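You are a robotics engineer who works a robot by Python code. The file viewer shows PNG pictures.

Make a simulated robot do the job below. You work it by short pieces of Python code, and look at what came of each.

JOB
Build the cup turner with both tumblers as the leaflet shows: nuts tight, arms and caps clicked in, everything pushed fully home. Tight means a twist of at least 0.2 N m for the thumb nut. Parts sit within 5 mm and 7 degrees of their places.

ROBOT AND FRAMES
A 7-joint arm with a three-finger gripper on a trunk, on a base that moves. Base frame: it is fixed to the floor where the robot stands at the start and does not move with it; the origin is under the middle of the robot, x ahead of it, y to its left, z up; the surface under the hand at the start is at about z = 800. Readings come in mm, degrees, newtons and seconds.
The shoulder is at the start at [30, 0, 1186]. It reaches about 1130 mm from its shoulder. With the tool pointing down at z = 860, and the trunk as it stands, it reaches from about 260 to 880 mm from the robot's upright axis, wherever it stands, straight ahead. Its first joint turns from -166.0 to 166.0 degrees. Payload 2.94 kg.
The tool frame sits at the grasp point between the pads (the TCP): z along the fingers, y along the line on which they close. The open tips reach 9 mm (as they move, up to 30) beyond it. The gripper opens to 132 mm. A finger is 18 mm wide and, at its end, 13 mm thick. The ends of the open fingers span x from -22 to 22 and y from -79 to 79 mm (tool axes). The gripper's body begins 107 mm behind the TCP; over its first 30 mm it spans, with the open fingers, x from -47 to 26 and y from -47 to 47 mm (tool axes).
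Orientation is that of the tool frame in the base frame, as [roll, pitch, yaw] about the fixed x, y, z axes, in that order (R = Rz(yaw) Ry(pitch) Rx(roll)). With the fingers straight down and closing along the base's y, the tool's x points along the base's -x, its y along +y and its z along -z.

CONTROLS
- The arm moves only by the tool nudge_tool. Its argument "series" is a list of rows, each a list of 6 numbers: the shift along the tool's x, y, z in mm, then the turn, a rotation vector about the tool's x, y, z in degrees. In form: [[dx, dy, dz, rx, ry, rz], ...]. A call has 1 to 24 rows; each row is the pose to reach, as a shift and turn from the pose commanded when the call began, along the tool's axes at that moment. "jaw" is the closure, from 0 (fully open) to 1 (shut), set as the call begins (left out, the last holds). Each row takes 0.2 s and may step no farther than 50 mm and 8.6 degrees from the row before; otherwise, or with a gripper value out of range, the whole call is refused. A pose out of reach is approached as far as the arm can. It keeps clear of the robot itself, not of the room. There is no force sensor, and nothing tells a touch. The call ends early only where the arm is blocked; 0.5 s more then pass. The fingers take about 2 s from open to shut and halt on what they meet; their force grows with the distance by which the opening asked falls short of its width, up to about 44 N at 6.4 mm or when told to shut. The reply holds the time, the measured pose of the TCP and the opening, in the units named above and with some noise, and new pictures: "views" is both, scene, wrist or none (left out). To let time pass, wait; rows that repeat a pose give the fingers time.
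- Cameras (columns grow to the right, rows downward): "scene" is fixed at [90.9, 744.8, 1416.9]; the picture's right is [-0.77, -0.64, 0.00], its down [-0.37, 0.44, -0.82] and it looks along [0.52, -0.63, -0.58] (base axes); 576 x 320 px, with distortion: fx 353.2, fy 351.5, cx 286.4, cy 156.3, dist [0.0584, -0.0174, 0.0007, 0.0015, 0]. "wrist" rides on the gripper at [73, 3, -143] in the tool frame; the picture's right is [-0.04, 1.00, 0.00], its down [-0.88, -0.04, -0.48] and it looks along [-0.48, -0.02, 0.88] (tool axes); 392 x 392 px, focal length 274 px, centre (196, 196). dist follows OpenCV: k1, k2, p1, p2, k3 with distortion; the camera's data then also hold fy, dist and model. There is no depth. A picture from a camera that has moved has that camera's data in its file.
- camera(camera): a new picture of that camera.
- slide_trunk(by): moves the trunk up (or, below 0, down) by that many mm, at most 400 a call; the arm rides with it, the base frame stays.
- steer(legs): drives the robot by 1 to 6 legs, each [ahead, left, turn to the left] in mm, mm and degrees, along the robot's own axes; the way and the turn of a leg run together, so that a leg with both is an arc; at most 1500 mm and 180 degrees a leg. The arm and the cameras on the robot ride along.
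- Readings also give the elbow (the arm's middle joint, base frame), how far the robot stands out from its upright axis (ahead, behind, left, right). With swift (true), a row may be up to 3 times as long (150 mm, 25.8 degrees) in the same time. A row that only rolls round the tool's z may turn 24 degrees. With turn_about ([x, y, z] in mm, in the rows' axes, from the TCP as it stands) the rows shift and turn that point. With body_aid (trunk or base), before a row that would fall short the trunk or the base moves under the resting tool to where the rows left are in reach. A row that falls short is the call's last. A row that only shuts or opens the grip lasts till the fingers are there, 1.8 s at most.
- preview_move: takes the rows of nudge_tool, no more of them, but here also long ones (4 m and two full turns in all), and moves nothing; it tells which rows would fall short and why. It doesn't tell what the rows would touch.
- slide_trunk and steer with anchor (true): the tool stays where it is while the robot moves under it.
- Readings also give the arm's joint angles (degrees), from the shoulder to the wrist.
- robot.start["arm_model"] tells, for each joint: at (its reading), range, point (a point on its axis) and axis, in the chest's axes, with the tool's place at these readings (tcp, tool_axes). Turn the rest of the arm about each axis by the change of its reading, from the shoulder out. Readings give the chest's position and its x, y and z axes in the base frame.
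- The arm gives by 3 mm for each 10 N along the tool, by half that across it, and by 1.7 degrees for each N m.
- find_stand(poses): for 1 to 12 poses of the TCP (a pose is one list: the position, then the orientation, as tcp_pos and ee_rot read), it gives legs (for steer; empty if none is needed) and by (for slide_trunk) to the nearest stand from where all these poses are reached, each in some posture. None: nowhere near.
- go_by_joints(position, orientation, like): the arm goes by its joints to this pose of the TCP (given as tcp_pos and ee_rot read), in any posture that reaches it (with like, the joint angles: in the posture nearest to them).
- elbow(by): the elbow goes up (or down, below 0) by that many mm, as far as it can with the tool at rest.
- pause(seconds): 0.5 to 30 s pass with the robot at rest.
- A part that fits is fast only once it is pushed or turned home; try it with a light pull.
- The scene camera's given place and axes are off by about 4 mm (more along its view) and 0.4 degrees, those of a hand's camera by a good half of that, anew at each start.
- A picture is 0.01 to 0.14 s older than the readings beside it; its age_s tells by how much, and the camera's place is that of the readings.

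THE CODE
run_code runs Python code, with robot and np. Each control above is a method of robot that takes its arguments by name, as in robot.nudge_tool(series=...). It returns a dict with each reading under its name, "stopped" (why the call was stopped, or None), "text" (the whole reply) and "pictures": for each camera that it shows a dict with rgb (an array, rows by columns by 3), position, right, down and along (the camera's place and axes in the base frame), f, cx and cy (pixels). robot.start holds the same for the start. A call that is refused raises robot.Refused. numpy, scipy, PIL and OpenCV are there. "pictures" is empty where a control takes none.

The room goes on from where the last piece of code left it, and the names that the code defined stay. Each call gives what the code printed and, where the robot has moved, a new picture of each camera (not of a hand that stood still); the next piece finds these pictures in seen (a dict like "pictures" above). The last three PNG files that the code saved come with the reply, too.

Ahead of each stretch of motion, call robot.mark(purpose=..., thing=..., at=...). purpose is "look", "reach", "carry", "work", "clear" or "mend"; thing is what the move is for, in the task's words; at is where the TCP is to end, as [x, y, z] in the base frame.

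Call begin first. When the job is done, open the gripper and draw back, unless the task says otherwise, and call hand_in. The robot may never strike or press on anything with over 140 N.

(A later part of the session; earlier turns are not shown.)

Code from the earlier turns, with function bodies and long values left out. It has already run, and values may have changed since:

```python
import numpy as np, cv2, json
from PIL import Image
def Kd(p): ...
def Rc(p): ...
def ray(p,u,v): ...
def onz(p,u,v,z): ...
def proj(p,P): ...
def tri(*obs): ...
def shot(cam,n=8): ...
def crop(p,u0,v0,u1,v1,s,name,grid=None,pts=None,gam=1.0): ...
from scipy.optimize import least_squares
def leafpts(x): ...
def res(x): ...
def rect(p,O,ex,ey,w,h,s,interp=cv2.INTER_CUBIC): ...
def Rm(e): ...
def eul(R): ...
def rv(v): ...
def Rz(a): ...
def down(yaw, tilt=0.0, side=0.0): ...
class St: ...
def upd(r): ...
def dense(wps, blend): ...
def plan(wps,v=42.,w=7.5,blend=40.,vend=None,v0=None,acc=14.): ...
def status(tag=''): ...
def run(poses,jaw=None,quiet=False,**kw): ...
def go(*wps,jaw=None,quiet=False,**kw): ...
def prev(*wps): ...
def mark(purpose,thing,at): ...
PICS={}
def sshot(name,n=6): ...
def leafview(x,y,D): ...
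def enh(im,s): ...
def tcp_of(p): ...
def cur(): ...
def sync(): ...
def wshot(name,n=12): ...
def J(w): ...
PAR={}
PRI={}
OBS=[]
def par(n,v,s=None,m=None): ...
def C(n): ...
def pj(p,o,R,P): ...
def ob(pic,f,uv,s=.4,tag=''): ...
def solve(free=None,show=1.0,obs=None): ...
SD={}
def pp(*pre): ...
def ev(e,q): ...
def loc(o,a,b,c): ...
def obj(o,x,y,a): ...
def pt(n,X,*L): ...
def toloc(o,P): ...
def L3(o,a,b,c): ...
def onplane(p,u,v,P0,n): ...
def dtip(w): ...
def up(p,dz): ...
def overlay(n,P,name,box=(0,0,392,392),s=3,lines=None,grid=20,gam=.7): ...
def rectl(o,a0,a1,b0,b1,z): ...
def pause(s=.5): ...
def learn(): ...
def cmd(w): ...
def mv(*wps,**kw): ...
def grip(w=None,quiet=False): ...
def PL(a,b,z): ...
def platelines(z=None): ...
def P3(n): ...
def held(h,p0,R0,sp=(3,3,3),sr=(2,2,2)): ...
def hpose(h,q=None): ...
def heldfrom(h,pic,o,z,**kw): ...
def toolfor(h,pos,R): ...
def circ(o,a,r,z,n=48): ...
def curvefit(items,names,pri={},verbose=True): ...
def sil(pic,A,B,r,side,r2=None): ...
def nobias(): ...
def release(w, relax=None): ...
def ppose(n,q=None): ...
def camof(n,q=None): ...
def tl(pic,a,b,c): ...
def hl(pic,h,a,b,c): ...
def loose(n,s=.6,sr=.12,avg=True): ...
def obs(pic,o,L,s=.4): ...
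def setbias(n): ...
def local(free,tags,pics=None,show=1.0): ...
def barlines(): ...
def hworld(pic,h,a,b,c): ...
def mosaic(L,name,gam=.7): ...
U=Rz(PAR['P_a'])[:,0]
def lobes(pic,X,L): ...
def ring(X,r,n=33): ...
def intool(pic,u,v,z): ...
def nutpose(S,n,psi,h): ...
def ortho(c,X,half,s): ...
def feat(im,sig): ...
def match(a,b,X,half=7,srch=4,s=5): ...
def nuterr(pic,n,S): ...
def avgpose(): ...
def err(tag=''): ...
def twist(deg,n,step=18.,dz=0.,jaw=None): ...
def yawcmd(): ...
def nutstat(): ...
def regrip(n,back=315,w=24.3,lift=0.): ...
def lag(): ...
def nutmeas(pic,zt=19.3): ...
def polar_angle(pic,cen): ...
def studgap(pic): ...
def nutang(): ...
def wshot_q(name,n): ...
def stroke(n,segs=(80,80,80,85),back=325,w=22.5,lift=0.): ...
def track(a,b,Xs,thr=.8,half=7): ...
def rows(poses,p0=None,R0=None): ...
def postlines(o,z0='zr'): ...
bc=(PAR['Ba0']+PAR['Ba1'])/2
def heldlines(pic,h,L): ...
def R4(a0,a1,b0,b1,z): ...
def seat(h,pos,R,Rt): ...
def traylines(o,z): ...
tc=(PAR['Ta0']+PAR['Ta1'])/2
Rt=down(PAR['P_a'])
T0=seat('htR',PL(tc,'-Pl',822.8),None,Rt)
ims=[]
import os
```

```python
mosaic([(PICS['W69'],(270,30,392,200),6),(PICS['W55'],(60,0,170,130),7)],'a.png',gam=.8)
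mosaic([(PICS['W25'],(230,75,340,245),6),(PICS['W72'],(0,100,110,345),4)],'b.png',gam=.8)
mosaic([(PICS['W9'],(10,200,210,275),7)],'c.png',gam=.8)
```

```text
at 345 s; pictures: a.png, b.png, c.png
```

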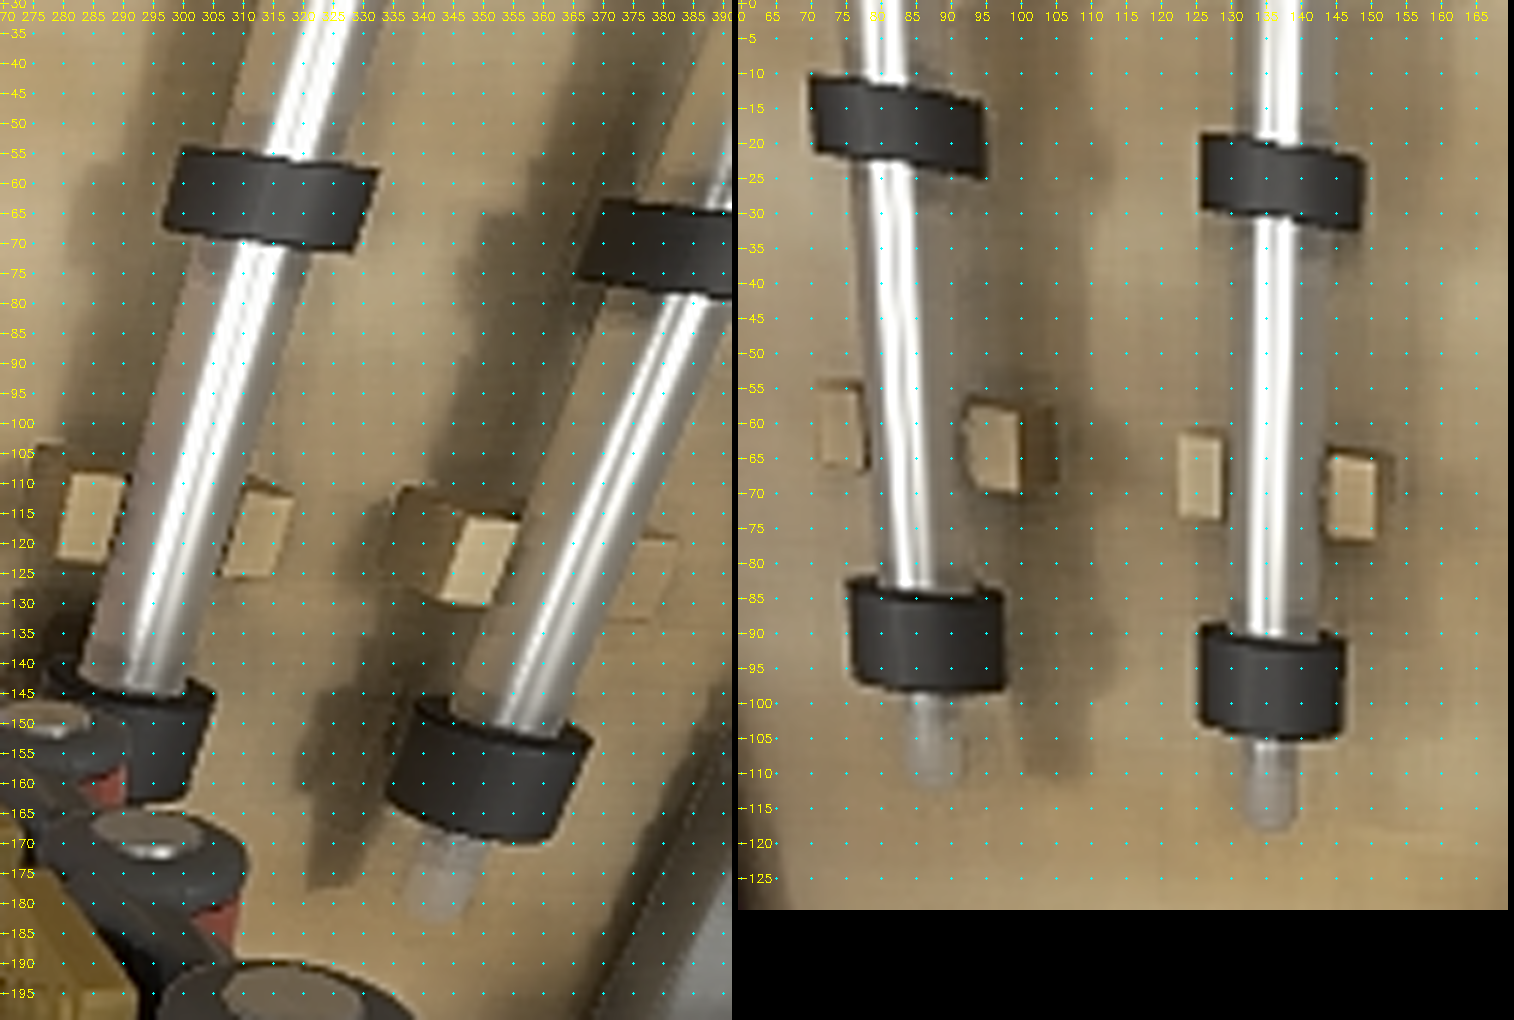

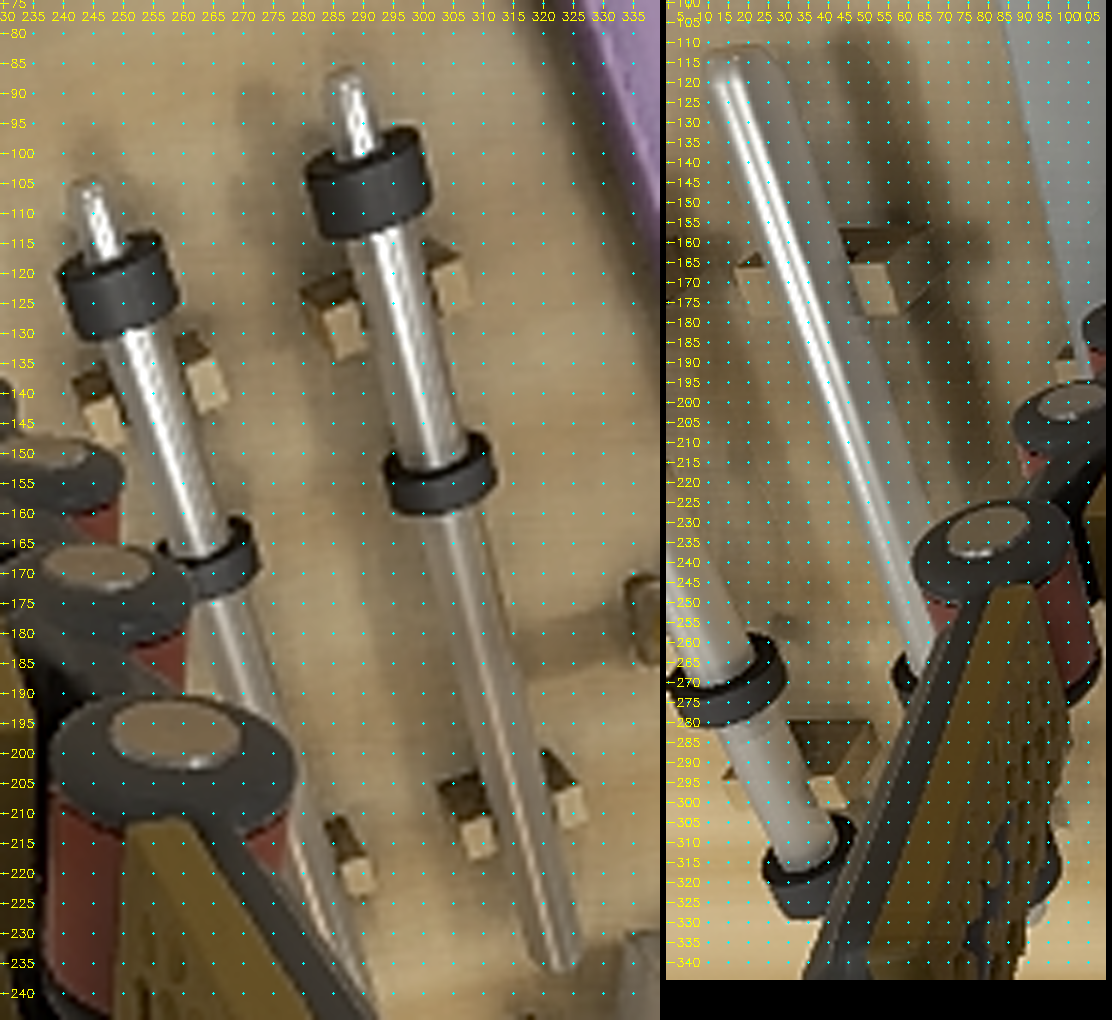

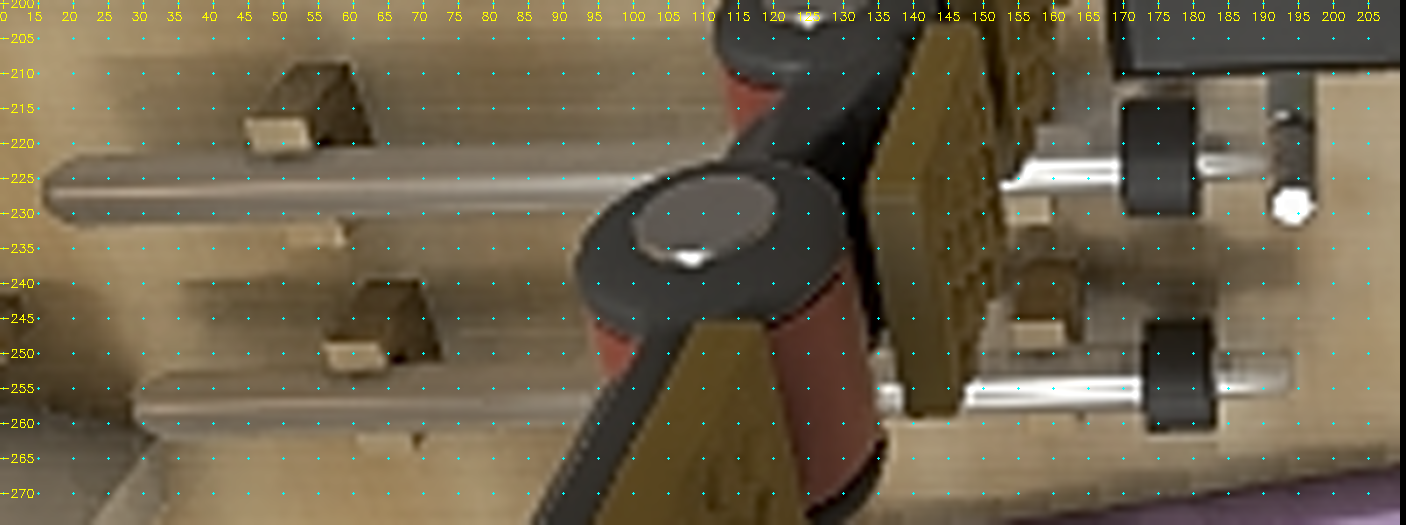

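```python
from scipy.spatial import ConvexHull
from scipy.ndimage import map_coordinates
def P2(pic,X): 
    o,R=camof(pic); return pj(PICS[pic],o,R,np.asarray(X))
def hull(pic,*cs):
    uv=np.vstack([P2(pic,c) for c in cs]); h=ConvexHull(uv); v=uv[h.vertices]; return np.vstack([v,v[:1]])
def resamp(poly,step):
    d=np.r_[0,np.cumsum(np.linalg.norm(np.diff(poly,axis=0),axis=1))]; s=np.arange(step/2,d[-1],step)
    f=lambda s:np.c_[np.interp(s,d,poly[:,0]),np.interp(s,d,poly[:,1])]
    t=f(np.minimum(s+.3,d[-1]))-f(np.maximum(s-.3,0)); t/=np.linalg.norm(t,axis=1)[:,None]; return f(s),np.c_[t[:,1],-t[:,0]]
def edgepts(pic,poly,chan,srch=2.5,step=1.5,thr=12,keep=None):
    # chan(rgb) is high inside the shape; hull polygons have outward normals
    im=chan(PICS[pic]['rgb'].astype(float)); P,N=resamp(poly,step); out=[]; ts=np.arange(-srch,srch+.01,.1)
    for p,n in zip(P,N):
        if not(3<p[0]<im.shape[1]-4 and 3<p[1]<im.shape[0]-4): continue
        if keep is not None and not keep(*p): continue
        q=p+ts[:,None]*n; g=-np.gradient(map_coordinates(im,[q[:,1],q[:,0]],order=3,mode='nearest'),.1); i=g.argmax()
        if 0<i<len(ts)-1 and g[i]>thr: out.append(q[i])
    return np.array(out).reshape(-1,2)
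def fit2(items,names,pri={},verbose=True,s=.4):
    def rs(x):
        PAR.update(zip(names,map(float,x))); out=[]
        for pic,fn,Q in items:
            if len(Q)==0: continue
            Q=np.asarray(Q,float); uv=fn(); A=uv[:-1]; d=uv[1:]-A
            t=np.clip(((Q[:,None]-A)*d).sum(2)/((d*d).sum(1)+1e-12),0,1); e=Q[:,None]-(A+t[...,None]*d); i=(e*e).sum(2).argmin(1); e=e[np.arange(len(Q)),i]; dd=d[i]
            out.append(np.sign(dd[:,0]*e[:,1]-dd[:,1]*e[:,0])*np.linalg.norm(e,axis=1)/s)
        return np.r_[np.concatenate(out),[(PAR[n]-m)/s_ for n,(m,s_) in pri.items()]]
    x0=np.array([PAR[n] for n in names])
    o=least_squares(lambda y:rs(x0+y-1),np.ones(len(names)),diff_step=1e-3,loss='cauchy',f_scale=1.5); rs(x0+o.x-1)
    sd=np.sqrt(np.diag(np.linalg.pinv(o.jac.T@o.jac))); SD.update(zip(names,sd))
    if verbose: print('; '.join(f'{n}={PAR[n]:.2f}±{SD[n]:.2f}' for n in names),'| med px',round(float(np.median(np.abs(o.fun))*s),2),'n',len(o.fun))
def show2(pic,box,s,polys,pts=None,gam=.8,grid=10):
    big=crop(PICS[pic],*box,s,'t.png',grid,gam=gam); os.remove('t.png')
    for L in polys: cv2.polylines(big,[((L-box[:2]+.5)*s*16).astype(np.int32)],False,(255,0,255),1,cv2.LINE_AA,4)
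    for q in (pts if pts is not None else []): cv2.circle(big,tuple(((q-box[:2]+.5)*s).astype(int).tolist()),1,(0,255,0),-1)
    return big
def hcat(ims,name):
    H=max(i.shape[0] for i in ims); Image.fromarray(np.hstack([np.pad(i,((0,H-i.shape[0]),(0,6),(0,0))) for i in ims])).save(name)
for nm,o in [('r1 rear',[('W55',135.7,97.5),('W25',249.3,122.5),('W9',175.3,222),('W69',351,158)]),('r2 rear',[('W55',86.6,90.3),('W25',291,105),('W9',178,253)]),
             ('r1 front',[('W55',137,25.3),('W25',264,167.5)]),('r2 front',[('W55',82.3,17.5),('W25',303,153.5),('W69',314.5,62.7)]),('r1 tip',[('W55',135.3,117),('W25',244.3,104.5),('W69',341.5,182)]),('r2 end',[('W25',324,236),('W9',29,257.5),('W39',330,129)]),('r1 end',[('W9',16,227),('W72',20,112)])]:
    print(nm,*tri(*[(C(n),u,v) for n,u,v in o]))
```

```text
r1 rear [716.3  12.2 826.6] [array([-0.1, -0.4]), array([-0.5, -0.2]), array([0.3, 0.4]), array([ 0.3, -0.5])]
r2 rear [724.4 -33.5 825.3] [array([-0.3, -0.3]), array([-0.3,  0.2]), array([0.2, 0. ])]
r1 front [658.8   1.  824.5] [array([-0.1, -0. ]), array([-0.1,  0. ])]
r2 front [667.5 -43.8 826.2] [array([-0.5,  0.1]), array([-0.3, -0. ]), array([ 0.2, -0.4])]
r1 tip [735.5  15.3 826.8] [array([-0.7,  0.7]), array([-0.6,  0.6]), array([-0.2, -0.6])]
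r2 end [543.9 -66.5 827.8] [array([-1. , -0.4]), array([0.7, 1.4]), array([ 1.2, -1.8])]
r1 end [535.1 -18.5 827.2] [array([-0., -1.]), array([-2.1,  0.3])]
at 345 s; pictures: none, as the robot has not moved
```

```python
obj('r1',722.2,13.3,10.3); obj('r2',730.3,-32.4,10.3)
for k,v in dict(rz=826,Rc=10,Rl=12,Rf0=60,Rf1=68,Rr=6,Rtr=3.5,RtL=14,RL=190).items(): par(k,v)
def cz(o,a,r): return circ(o,ev(a,PAR),ev(r,PAR),PAR['rz'],32)
def rear(pic,o): return hull(pic,cz(o,0,'Rc'),cz(o,'-Rl','Rc'))
def front(pic,o): return hull(pic,cz(o,'-Rf0','Rc'),cz(o,'-Rf1','Rc'))
def rod(pic,o): return hull(pic,cz(o,'-Rl','Rr'),cz(o,'-RL+5','Rr'),cz(o,'-RL','Rr-2'))
def tip(pic,o): return hull(pic,cz(o,0,'Rtr'),cz(o,'RtL-2','Rtr'),cz(o,'RtL','Rtr-1.2'))
dark=lambda im:-np.minimum(im[...,0],120)
SPEC=[('W55','r1',rear),('W55','r2',rear),('W55','r1',front),('W55','r2',front),('W25','r1',rear),('W25','r2',rear),('W25','r2',front),('W9','r1',rear),('W9','r2',rear),('W69','r1',rear),('W69','r2',front),('W69','r1',front),('W1','r1',rear),('W1','r2',rear),('W1','r1',front),('W1','r2',front),('W71','r2',front),('W71','r2',rear),('W39','r1',front)]
for it in range(3):
    items=[(p,(lambda p=p,o=o,f=f:f(p,o)),edgepts(p,f(p,o),dark,2.5 if it==0 else 1.5)) for p,o,f in SPEC]
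    fit2(items,['r1_x','r1_y','r1_a','r2_x','r2_y','r2_a','rz','Rc','Rl','Rf0','Rf1'])
def vis(pic,box,s):
    pts=[q for p,f,Q in items if p==pic for q in Q]
    return show2(pic,box,s,[f(pic,o) for o in ('r1','r2') for f in (rear,front,rod,tip)],pts)
hcat([vis('W69',(270,30,392,200),6),vis('W55',(60,0,170,130),7)],'a.png')
hcat([vis('W25',(230,75,340,245),6),vis('W71',(0,100,110,345),4),vis('W39',(280,110,392,330),4)],'b.png')
hcat([vis('W9',(10,200,210,275),7)],'c.png')
```

```text
r1_x=722.11±0.06; r1_y=13.22±0.06; r1_a=10.39±0.07; r2_x=730.35±0.07; r2_y=-32.00±0.07; r2_a=10.42±0.09; rz=825.38±0.06; Rc=9.77±0.03; Rl=11.88±0.09; Rf0=59.77±0.07; Rf1=67.70±0.07 | med px 0.3 n 777
r1_x=722.14±0.06; r1_y=13.20±0.06; r1_a=10.38±0.08; r2_x=730.36±0.07; r2_y=-32.00±0.07; r2_a=10.40±0.09; rz=825.38±0.06; Rc=9.76±0.03; Rl=11.97±0.09; Rf0=59.78±0.07; Rf1=67.72±0.07 | med px 0.29 n 746
r1_x=722.13±0.06; r1_y=13.20±0.06; r1_a=10.39±0.08; r2_x=730.34±0.06; r2_y=-31.98±0.08; r2_a=10.41±0.09; rz=825.39±0.06; Rc=9.76±0.03; Rl=11.96±0.09; Rf0=59.77±0.07; Rf1=67.71±0.07 | med px 0.29 n 748
at 345 s; pictures: a.png, b.png, c.png
```

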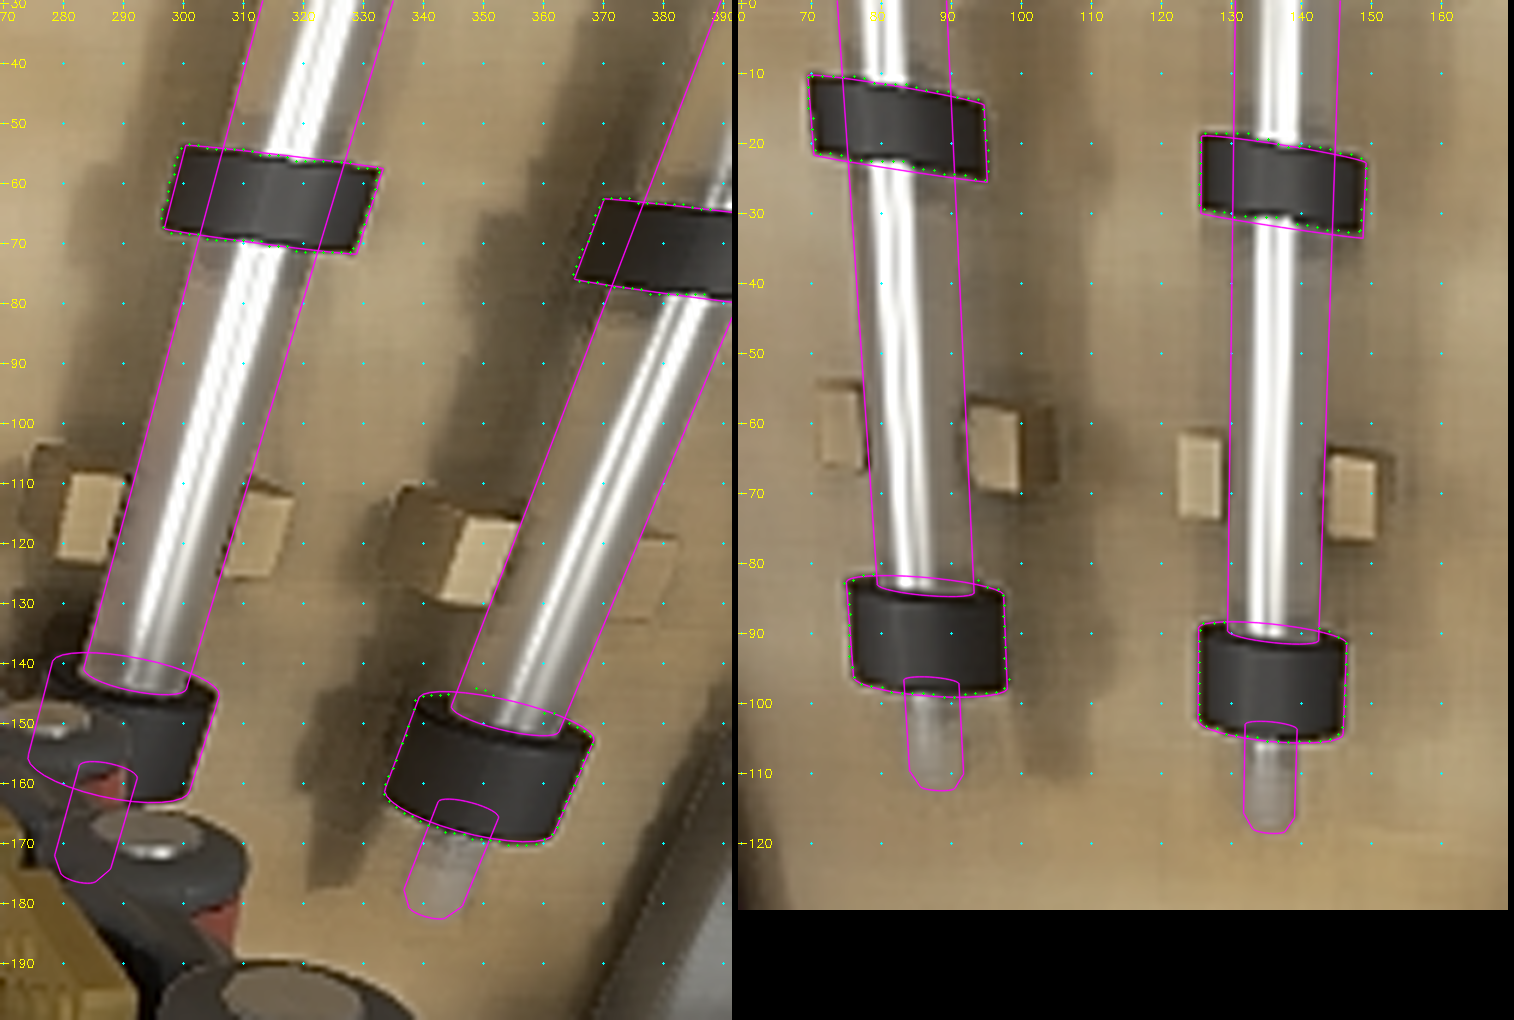

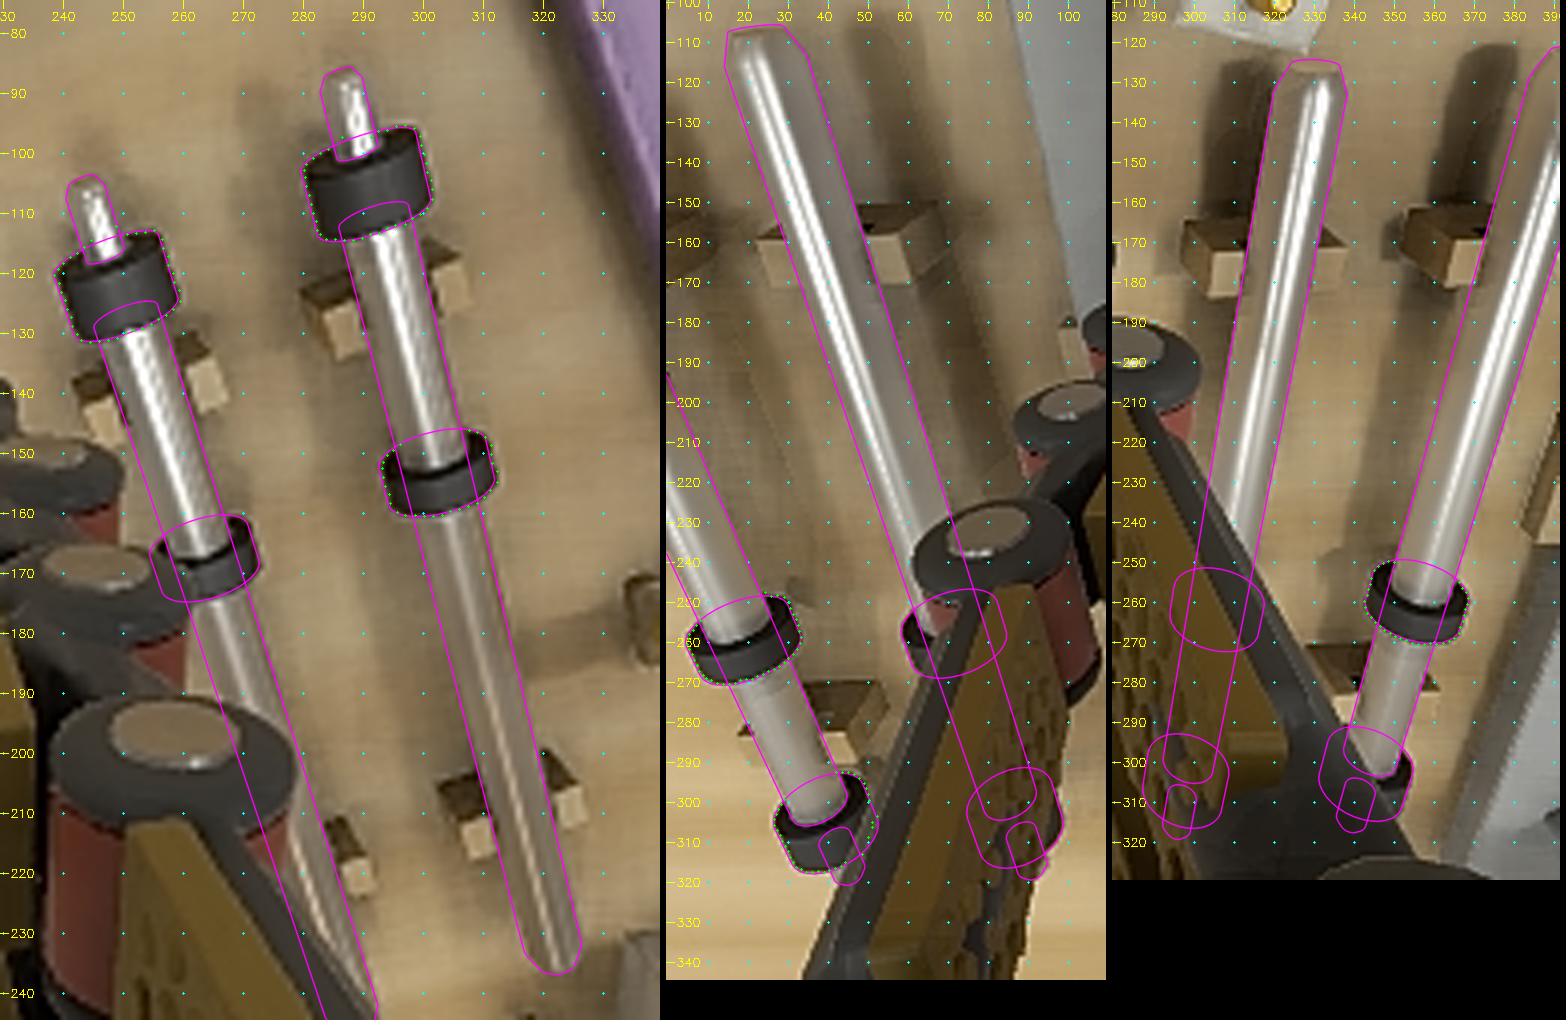

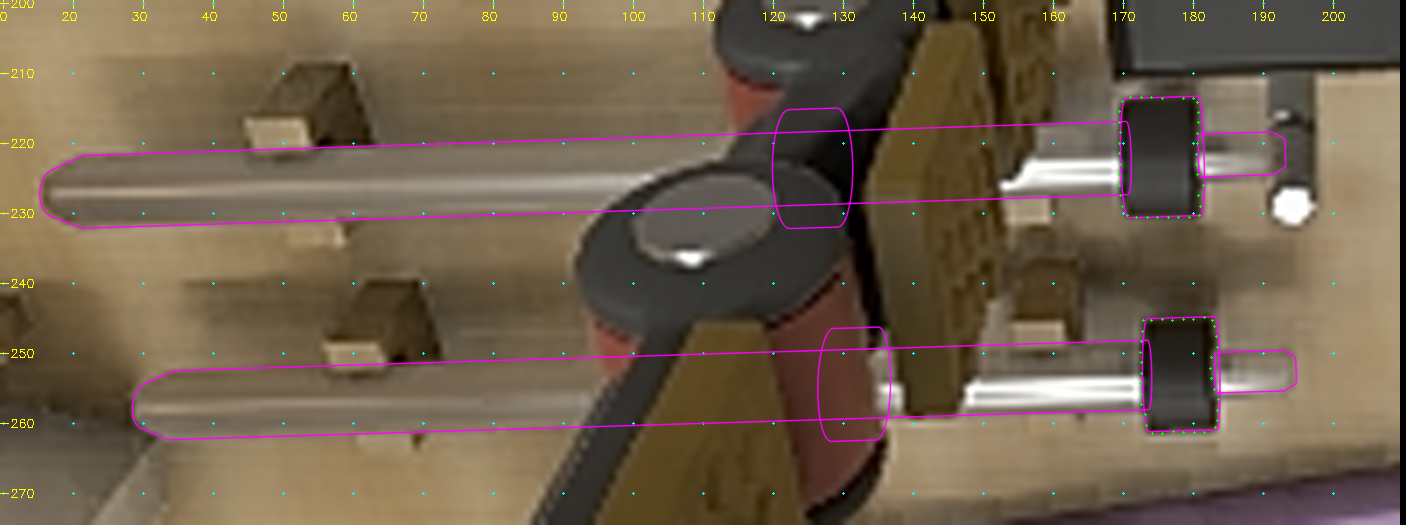

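```python
def around(pic,X,h=45):
    u,v=proj(C(pic),X)[0]; u=int(np.clip(u,h,392-h)); v=int(np.clip(v,h,392-h)); return (u-h,v-h,u+h,v+h)
for n in [f'W{i}' for i in range(54,73)]:
    if n in PICS: print(n,np.round(toloc('P',ppose(n)[0]),1),n+'.x' in PAR,[np.round(proj(C(n),PL(-33,b,871))[0]).tolist() for b in (-52,52)])
```

```text
W54 [ -2.3 101.4 940.2] False [[16.0, 195.0], [118.0, 143.0]]
W55 [ -0.5 -99.8 961.3] True [[254.0, 111.0], [375.0, 127.0]]
W57 [-257.3 -355.   915.2] True [[1232.0, -853.0], [3994.0, -4716.0]]
W58 [-258.3 -355.5  873.3] True [[2479.0, -1935.0], [-4054.0, 5369.0]]
W59 [-72.2 -51.3 916.2] True [[246.0, 160.0], [255.0, -23.0]]
W60 [-72.9 -52.  886.4] True [[256.0, 177.0], [272.0, -39.0]]
W61 [-241.3 -228.7  916.1] True [[428.0, 302.0], [548.0, 279.0]]
W62 [-242.7 -226.8  871.8] True [[465.0, 348.0], [610.0, 324.0]]
W63 [-71.7  51.5 915.4] True [[240.0, 268.0], [246.0, 159.0]]
W64 [-72.7  51.8 886.4] True [[247.0, 295.0], [255.0, 176.0]]
W65 [ 54.4 246.2 875.1] True [[-494.0, 16.0], [-259.0, 13.0]]
W66 [ 56.1 247.9 842. ] True [[-751.0, -11.0], [-422.0, -11.0]]
W67 [-138.5   50.1  870.3] True [[61.0, 319.0], [199.0, 315.0]]
W68 [-139.1   52.6  855.9] True [[51.0, 337.0], [197.0, 333.0]]
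W69 [ -10.2 -272.6  876.6] True [[564.0, 187.0], [719.0, 203.0]]
W70 [ -11.  -273.   842.6] True [[642.0, 224.0], [823.0, 243.0]]
W71 [-165.6  -48.9  869.5] True [[195.0, 339.0], [326.0, 335.0]]
W72 [-165.9  -52.1  855.6] True [[199.0, 355.0], [338.0, 352.0]]
at 345 s; pictures: none, as the robot has not moved
```

```python
L=[('W55',-52),('W55',52),('W59',-52),('W63',52),('W64',52),('W67',52),('W68',52),('W71',-52),('W60',-52)]
ims=[]
for n,b in L:
    box=around(n,PL(-40,b,871),42)
    im=show2(n,box,6,[P2(n,np.array([PL(-33,np.sign(b)*51.8+12*np.cos(t),870.8+12*np.sin(t)) for t in np.linspace(0,6.284,40)]))],gam=.7); cv2.putText(im,n,(10,490),0,.8,(255,255,255),2); ims.append(im)
Image.fromarray(np.vstack([np.hstack(ims[i:i+3]) for i in (0,3,6)])).save('a.png')
```

```text
at 345 s; pictures: a.png
```

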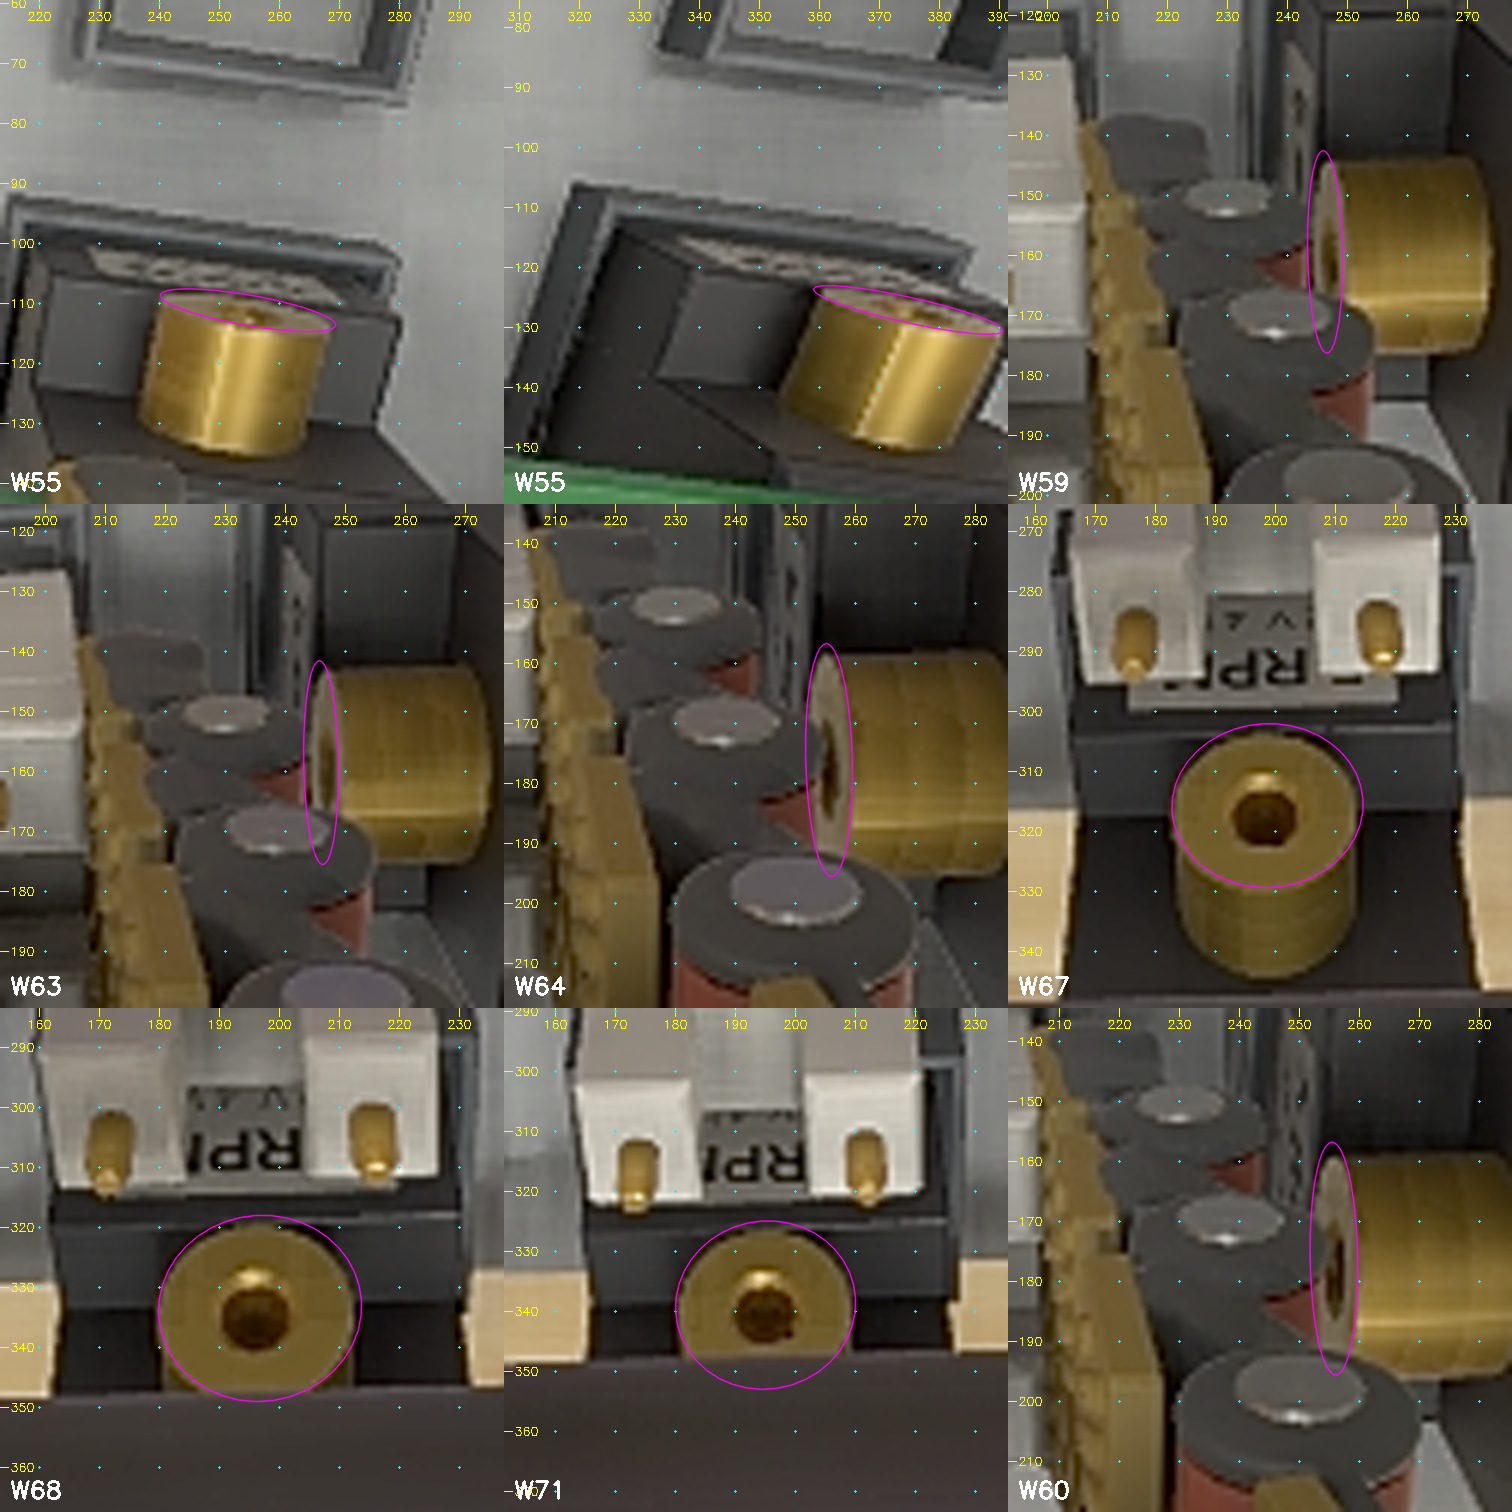

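```python
for k,v in dict(KaL=-32.8,KaR=-32.8,KbL=51.8,KbR=-51.8,Kz=871.3,Kr=11.5,Kl=16).items(): par(k,v)
def pc(a,b,r,z,n=40): return np.array([PL(a,b+r*np.cos(t),z+r*np.sin(t)) for t in np.linspace(0,2*np.pi,n+1)])
def coup(pic,s): return hull(pic,pc(PAR['Ka'+s],PAR['Kb'+s],PAR['Kr'],PAR['Kz']),pc(PAR['Ka'+s]+PAR['Kl'],PAR['Kb'+s],PAR['Kr'],PAR['Kz']))
def cface(pic,s): return hull(pic,pc(PAR['Ka'+s],PAR['Kb'+s],PAR['Kr'],PAR['Kz']))
yel=lambda im:im[...,0]
SP=[('W55','R',None),('W55','L',None),('W59','R',lambda u,v:u>255 or v<158),('W63','L',lambda u,v:u>256 or v<158),('W64','L',lambda u,v:u>266 or v<178),('W60','R',lambda u,v:u>268 or v<178),('W67','L',None),('W68','L',lambda u,v:v<345),('W71','R',lambda u,v:v<345)]
for it in range(3):
    items=[(p,(lambda p=p,s=s:coup(p,s)),edgepts(p,coup(p,s),yel,2 if it==0 else 1.3,keep=k)) for p,s,k in SP]
    fit2(items,['KaL','KaR','KbL','KbR','Kz','Kr','Kl'])
def postlines(a,b):
    Q=PAR; z=Q['zp']
    out=[rectl('P',a-Q['Qt'],a+Q['Qt'],b+s*Q['Qn'],b+s*Q['Qw'],z+Q['QH']) for s in (-1,1)]
    out+=[np.array([PL(a,b+s*Q['Qp'],z+Q['QH']),PL(a,b+s*Q['Qp'],z+Q['QP'])]) for s in (-1,1)]
    return out
ims=[]
for (n,s,k),itm in zip(SP,items):
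    b=PAR['Kb'+s]; box=around(n,PL(-48,b,871),42)
    im=show2(n,box,6,[coup(n,s),cface(n,s)]+[P2(n,l) for l in postlines(bc,np.sign(b)*51.8)],itm[2],gam=.7); cv2.putText(im,n,(10,490),0,.8,(255,255,255),2); ims.append(im)
Image.fromarray(np.vstack([np.hstack(ims[i:i+3]) for i in (0,3,6)])).save('a.png')
```

```text
KaL=-32.91±0.06; KaR=-32.74±0.06; KbL=51.44±0.03; KbR=-52.30±0.04; Kz=872.11±0.06; Kr=11.54±0.02; Kl=15.95±0.06 | med px 0.24 n 529
KaL=-32.92±0.06; KaR=-32.73±0.06; KbL=51.44±0.03; KbR=-52.29±0.04; Kz=872.12±0.06; Kr=11.53±0.02; Kl=15.93±0.06 | med px 0.22 n 523
KaL=-32.90±0.06; KaR=-32.73±0.06; KbL=51.44±0.03; KbR=-52.28±0.04; Kz=872.11±0.06; Kr=11.53±0.02; Kl=15.93±0.06 | med px 0.21 n 525
at 345 s; pictures: a.png
```

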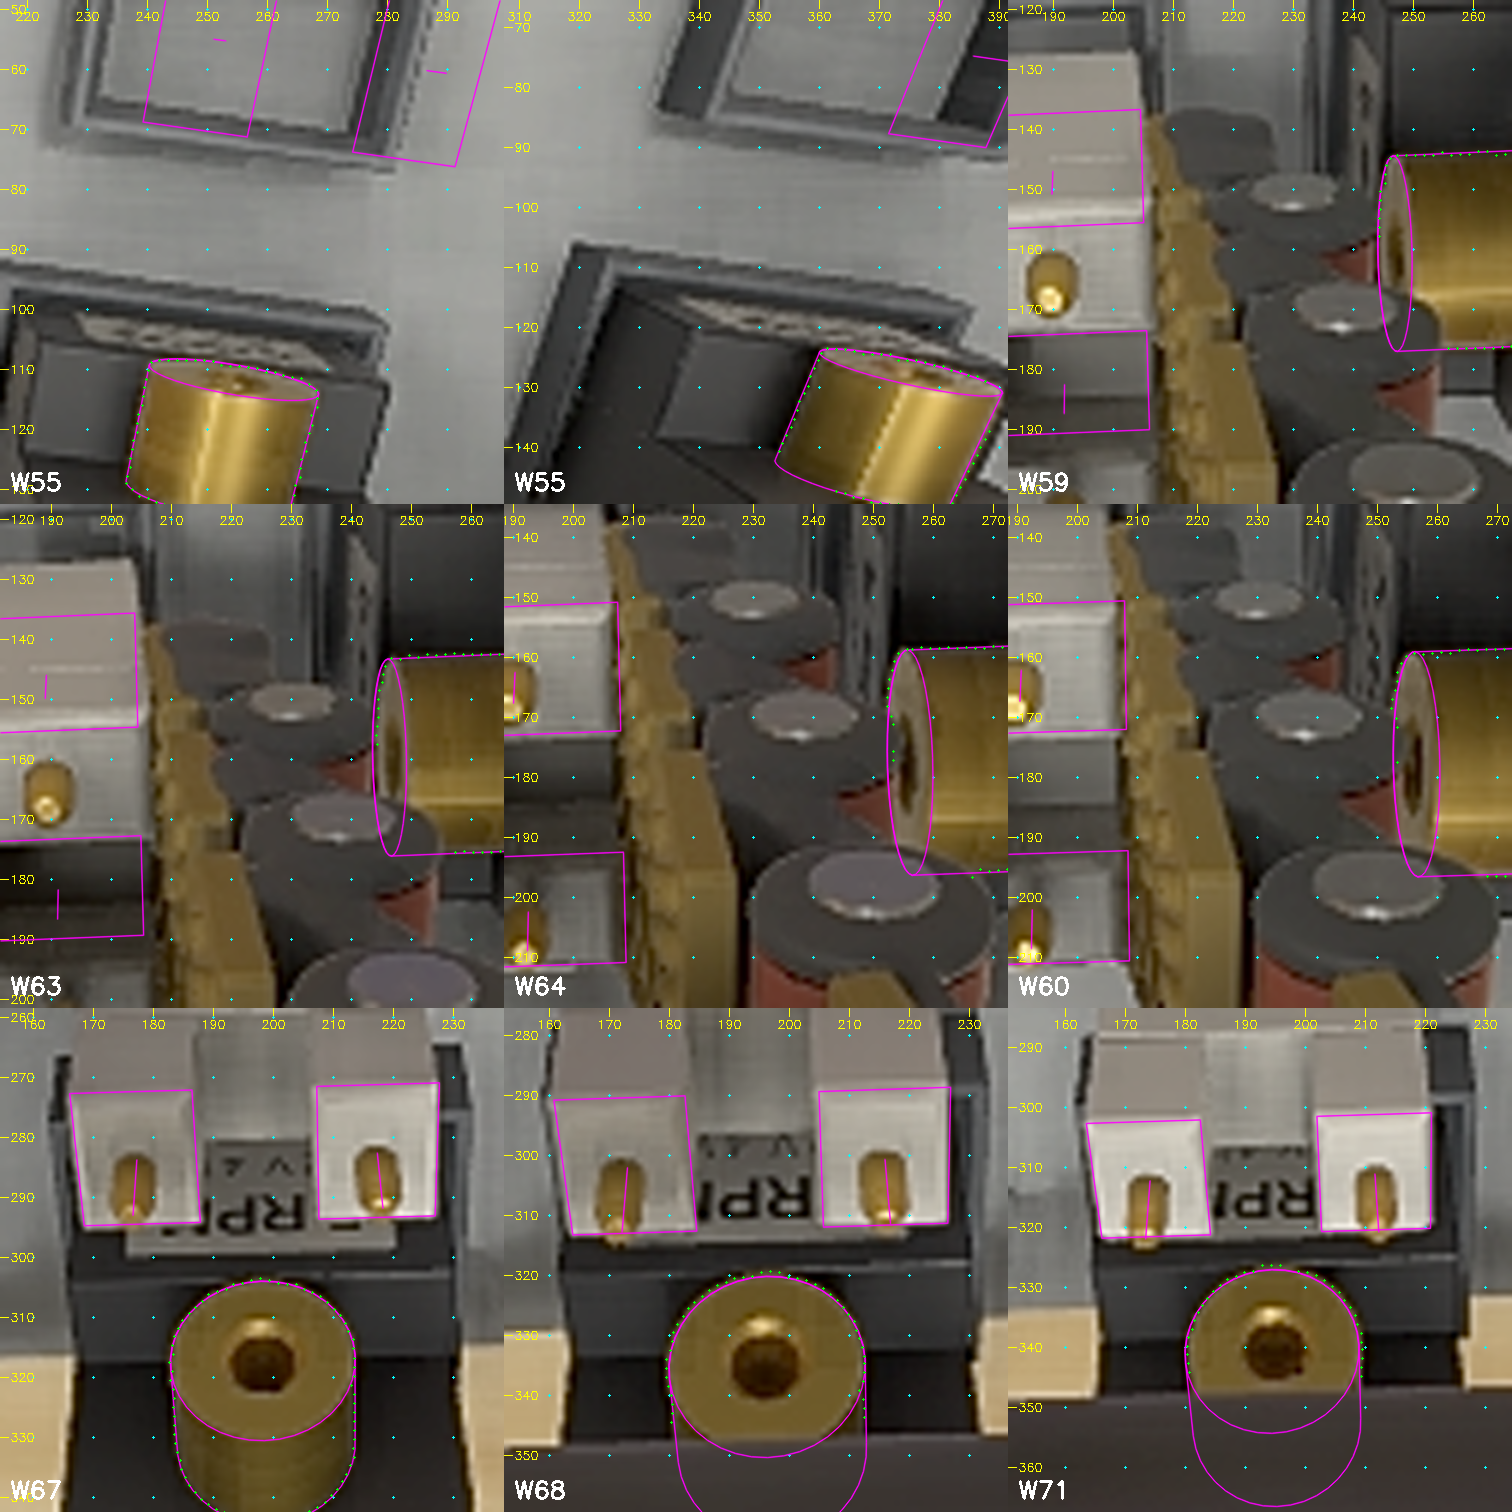

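```python
print('notch floor',toloc('P',onplane(C('W67'),198,280.3,PL(bc+10,0,0),U)),toloc('P',onplane(C('W71'),193,306.2,PL(bc+10,0,0),U)))
print('stop',toloc('P',onz(C('W55'),176,25,818)),toloc('P',onz(C('W72'),98,190,818)),toloc('P',L3('r1',0,0,825)),toloc('P',L3('r2',0,0,825)))
Rt=down(PAR['P_a'])
mark('clear','right drip tray',up(T0,28))
grip(68,quiet=True)
mv((up(T0,28),Rt),v=16,quiet=True)
G=L3('r1',-93,0,PAR['rz']+22)
mark('reach','left arm',G)
mv((up(G,38),Rt),(G,Rt),v=26,blend=25,vend=3,acc=5,jaw=J(28)); pause(); err()
wshot('W73'); loose('W73')
def armviz(pic,o,box=(0,0,392,392),s=3,pts=None): return show2(pic,box,s,[f(pic,o) for f in (rear,front,rod,tip)],pts,grid=20)
hcat([armviz('W73','r1')],'a.png')
```

```text
notch floor [-62.6  52.2 864.9] [-62.6 -52.2 864.4]
stop [ -87.2 -124.5  818. ] [-149.1 -121.2  818. ] [ -17.8 -156.6  825. ] [ -17.9 -202.5  825. ]
 t 348.9 tcp [630.6  -7.1 849.7] err [ 0.1 -3.5  1.5] rot err [0.05, -0.08, -0.01] open 28.2 J [0.7, 30.5, 32.3, 83.7, 0.1, 33.0, -11.2] 
 at [630.4  -6.  849.2] defl(u,v,z) [-0.6, -2.3, 1.8] rot [0.04, -0.21, 0.04] open 28.2 J7 -11.2
W73 settled [630.6  -4.9 848.9] err [ 0.1 -1.3  0.7] [0.05, -0.12, -0.01]
at 349 s; pictures: scene, wrist, a.png
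```

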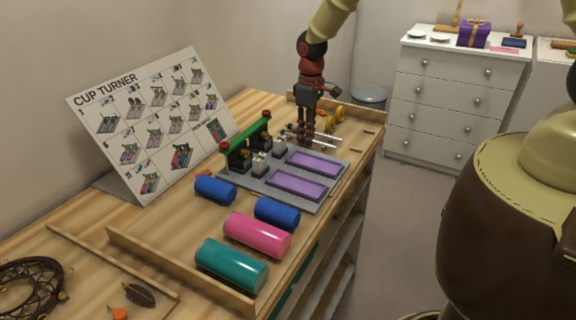

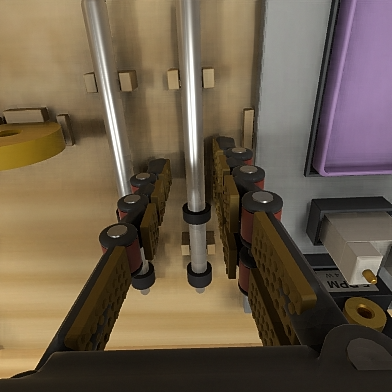

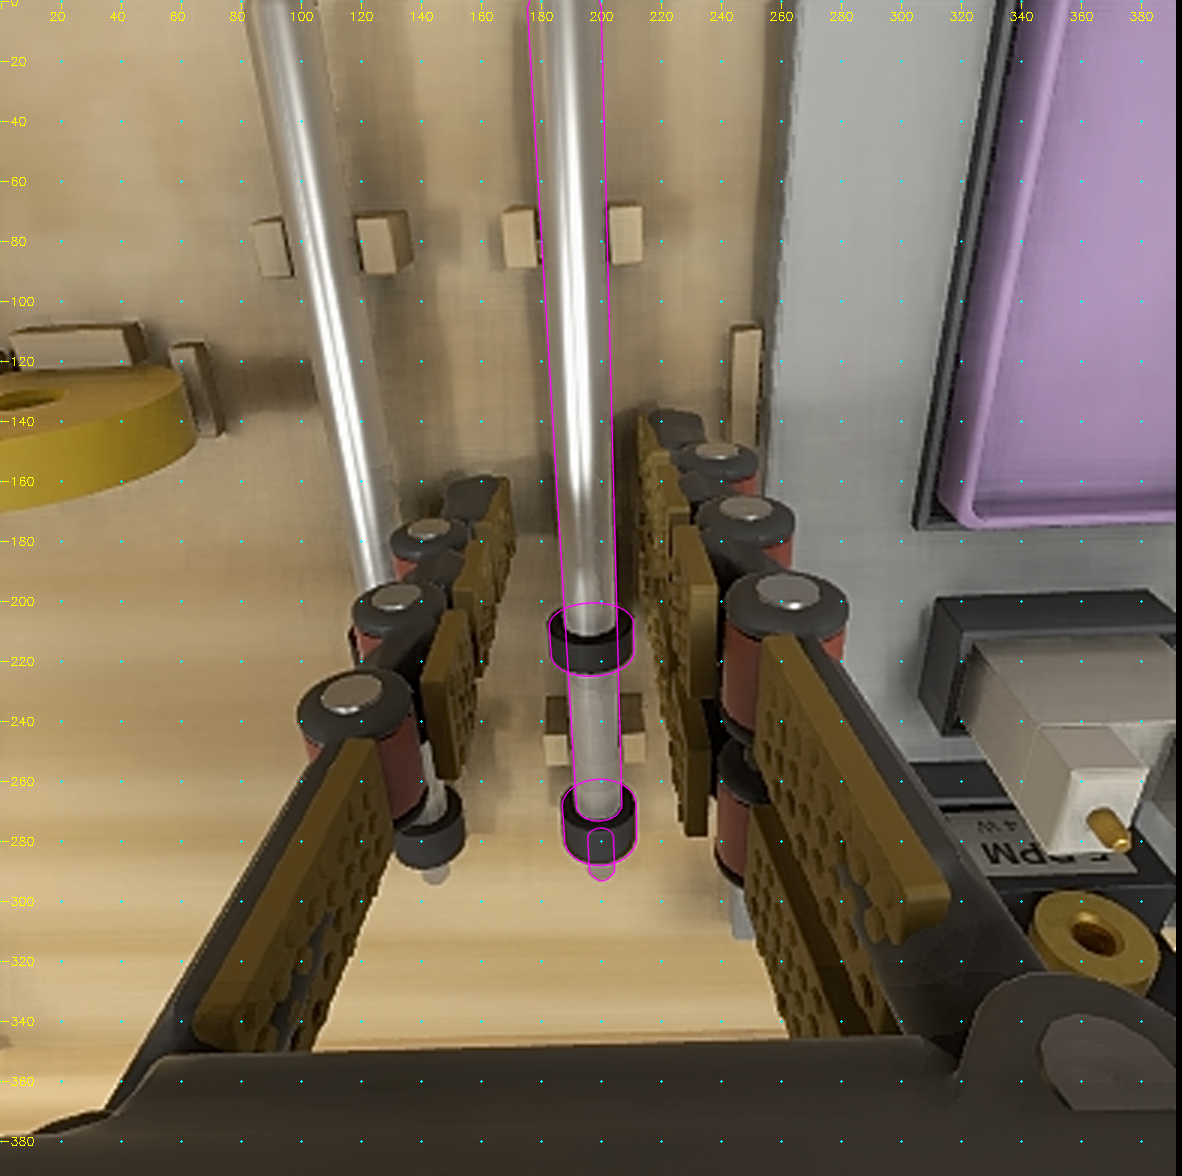

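```python
def posenames(n): return [n+'.'+k for k in ('x','y','z','rx','ry','rz')]
def posepri(n): return {k:PRI[k] for k in posenames(n)}
def autofit(SP,names,pri={},srch=(2.,1.3,1.2)):
    for i,s in enumerate(srch):
        items=[(p,f,edgepts(p,f(),ch,s,keep=k)) for p,f,ch,k in SP]
        fit2(items,names,pri,verbose=i==len(srch)-1)
    return items
def allpts(items): return [q for p,f,Q in items for q in Q]
n='W73'
items=autofit([(n,lambda:rear(n,'r1'),dark,None),(n,lambda:front(n,'r1'),dark,None),(n,lambda:rear(n,'r2'),dark,lambda u,v:u>146 or v>282),(n,lambda:coup(n,'R'),yel,lambda u,v:v<322)],posenames(n),posepri(n))
setbias(n); print(toloc('r1',ppose(n)[0]))
mv((G,Rt),v=2,jaw=J(16),quiet=True)
grip(); pause(); err()
wshot('W74'); loose('W74')
hcat([armviz('W74','r1')],'a.png')
```

```text
W73.x=0.18±0.10; W73.y=-0.78±0.09; W73.z=0.22±0.18; W73.rx=-0.02±0.07; W73.ry=-0.01±0.09; W73.rz=0.02±0.05 | med px 0.1 n 182
bias [ 0.3 -2.1  0.9] [0.03, -0.13, 0.02]
[-93.3  -2.1 849.1]
 t 351.4 tcp [631.9  -3.9 847.8] err [ 1.6 -2.4  1.3] rot err [-0.05, -0.24, 0.05] open 11.7 J [0.5, 30.7, 32.4, 83.6, -0.1, 32.9, -10.8] 
 at [631.5  -4.3 847.9] defl(u,v,z) [0.7, -0.9, 0.5] rot [-0.06, -0.11, 0.02] open 11.7 J7 -10.8
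W74 settled [631.2  -4.8 848. ] err [ 0.8 -3.3  1.6] [-0.02, -0.23, 0.02]
at 352 s; pictures: scene, wrist, a.png
```

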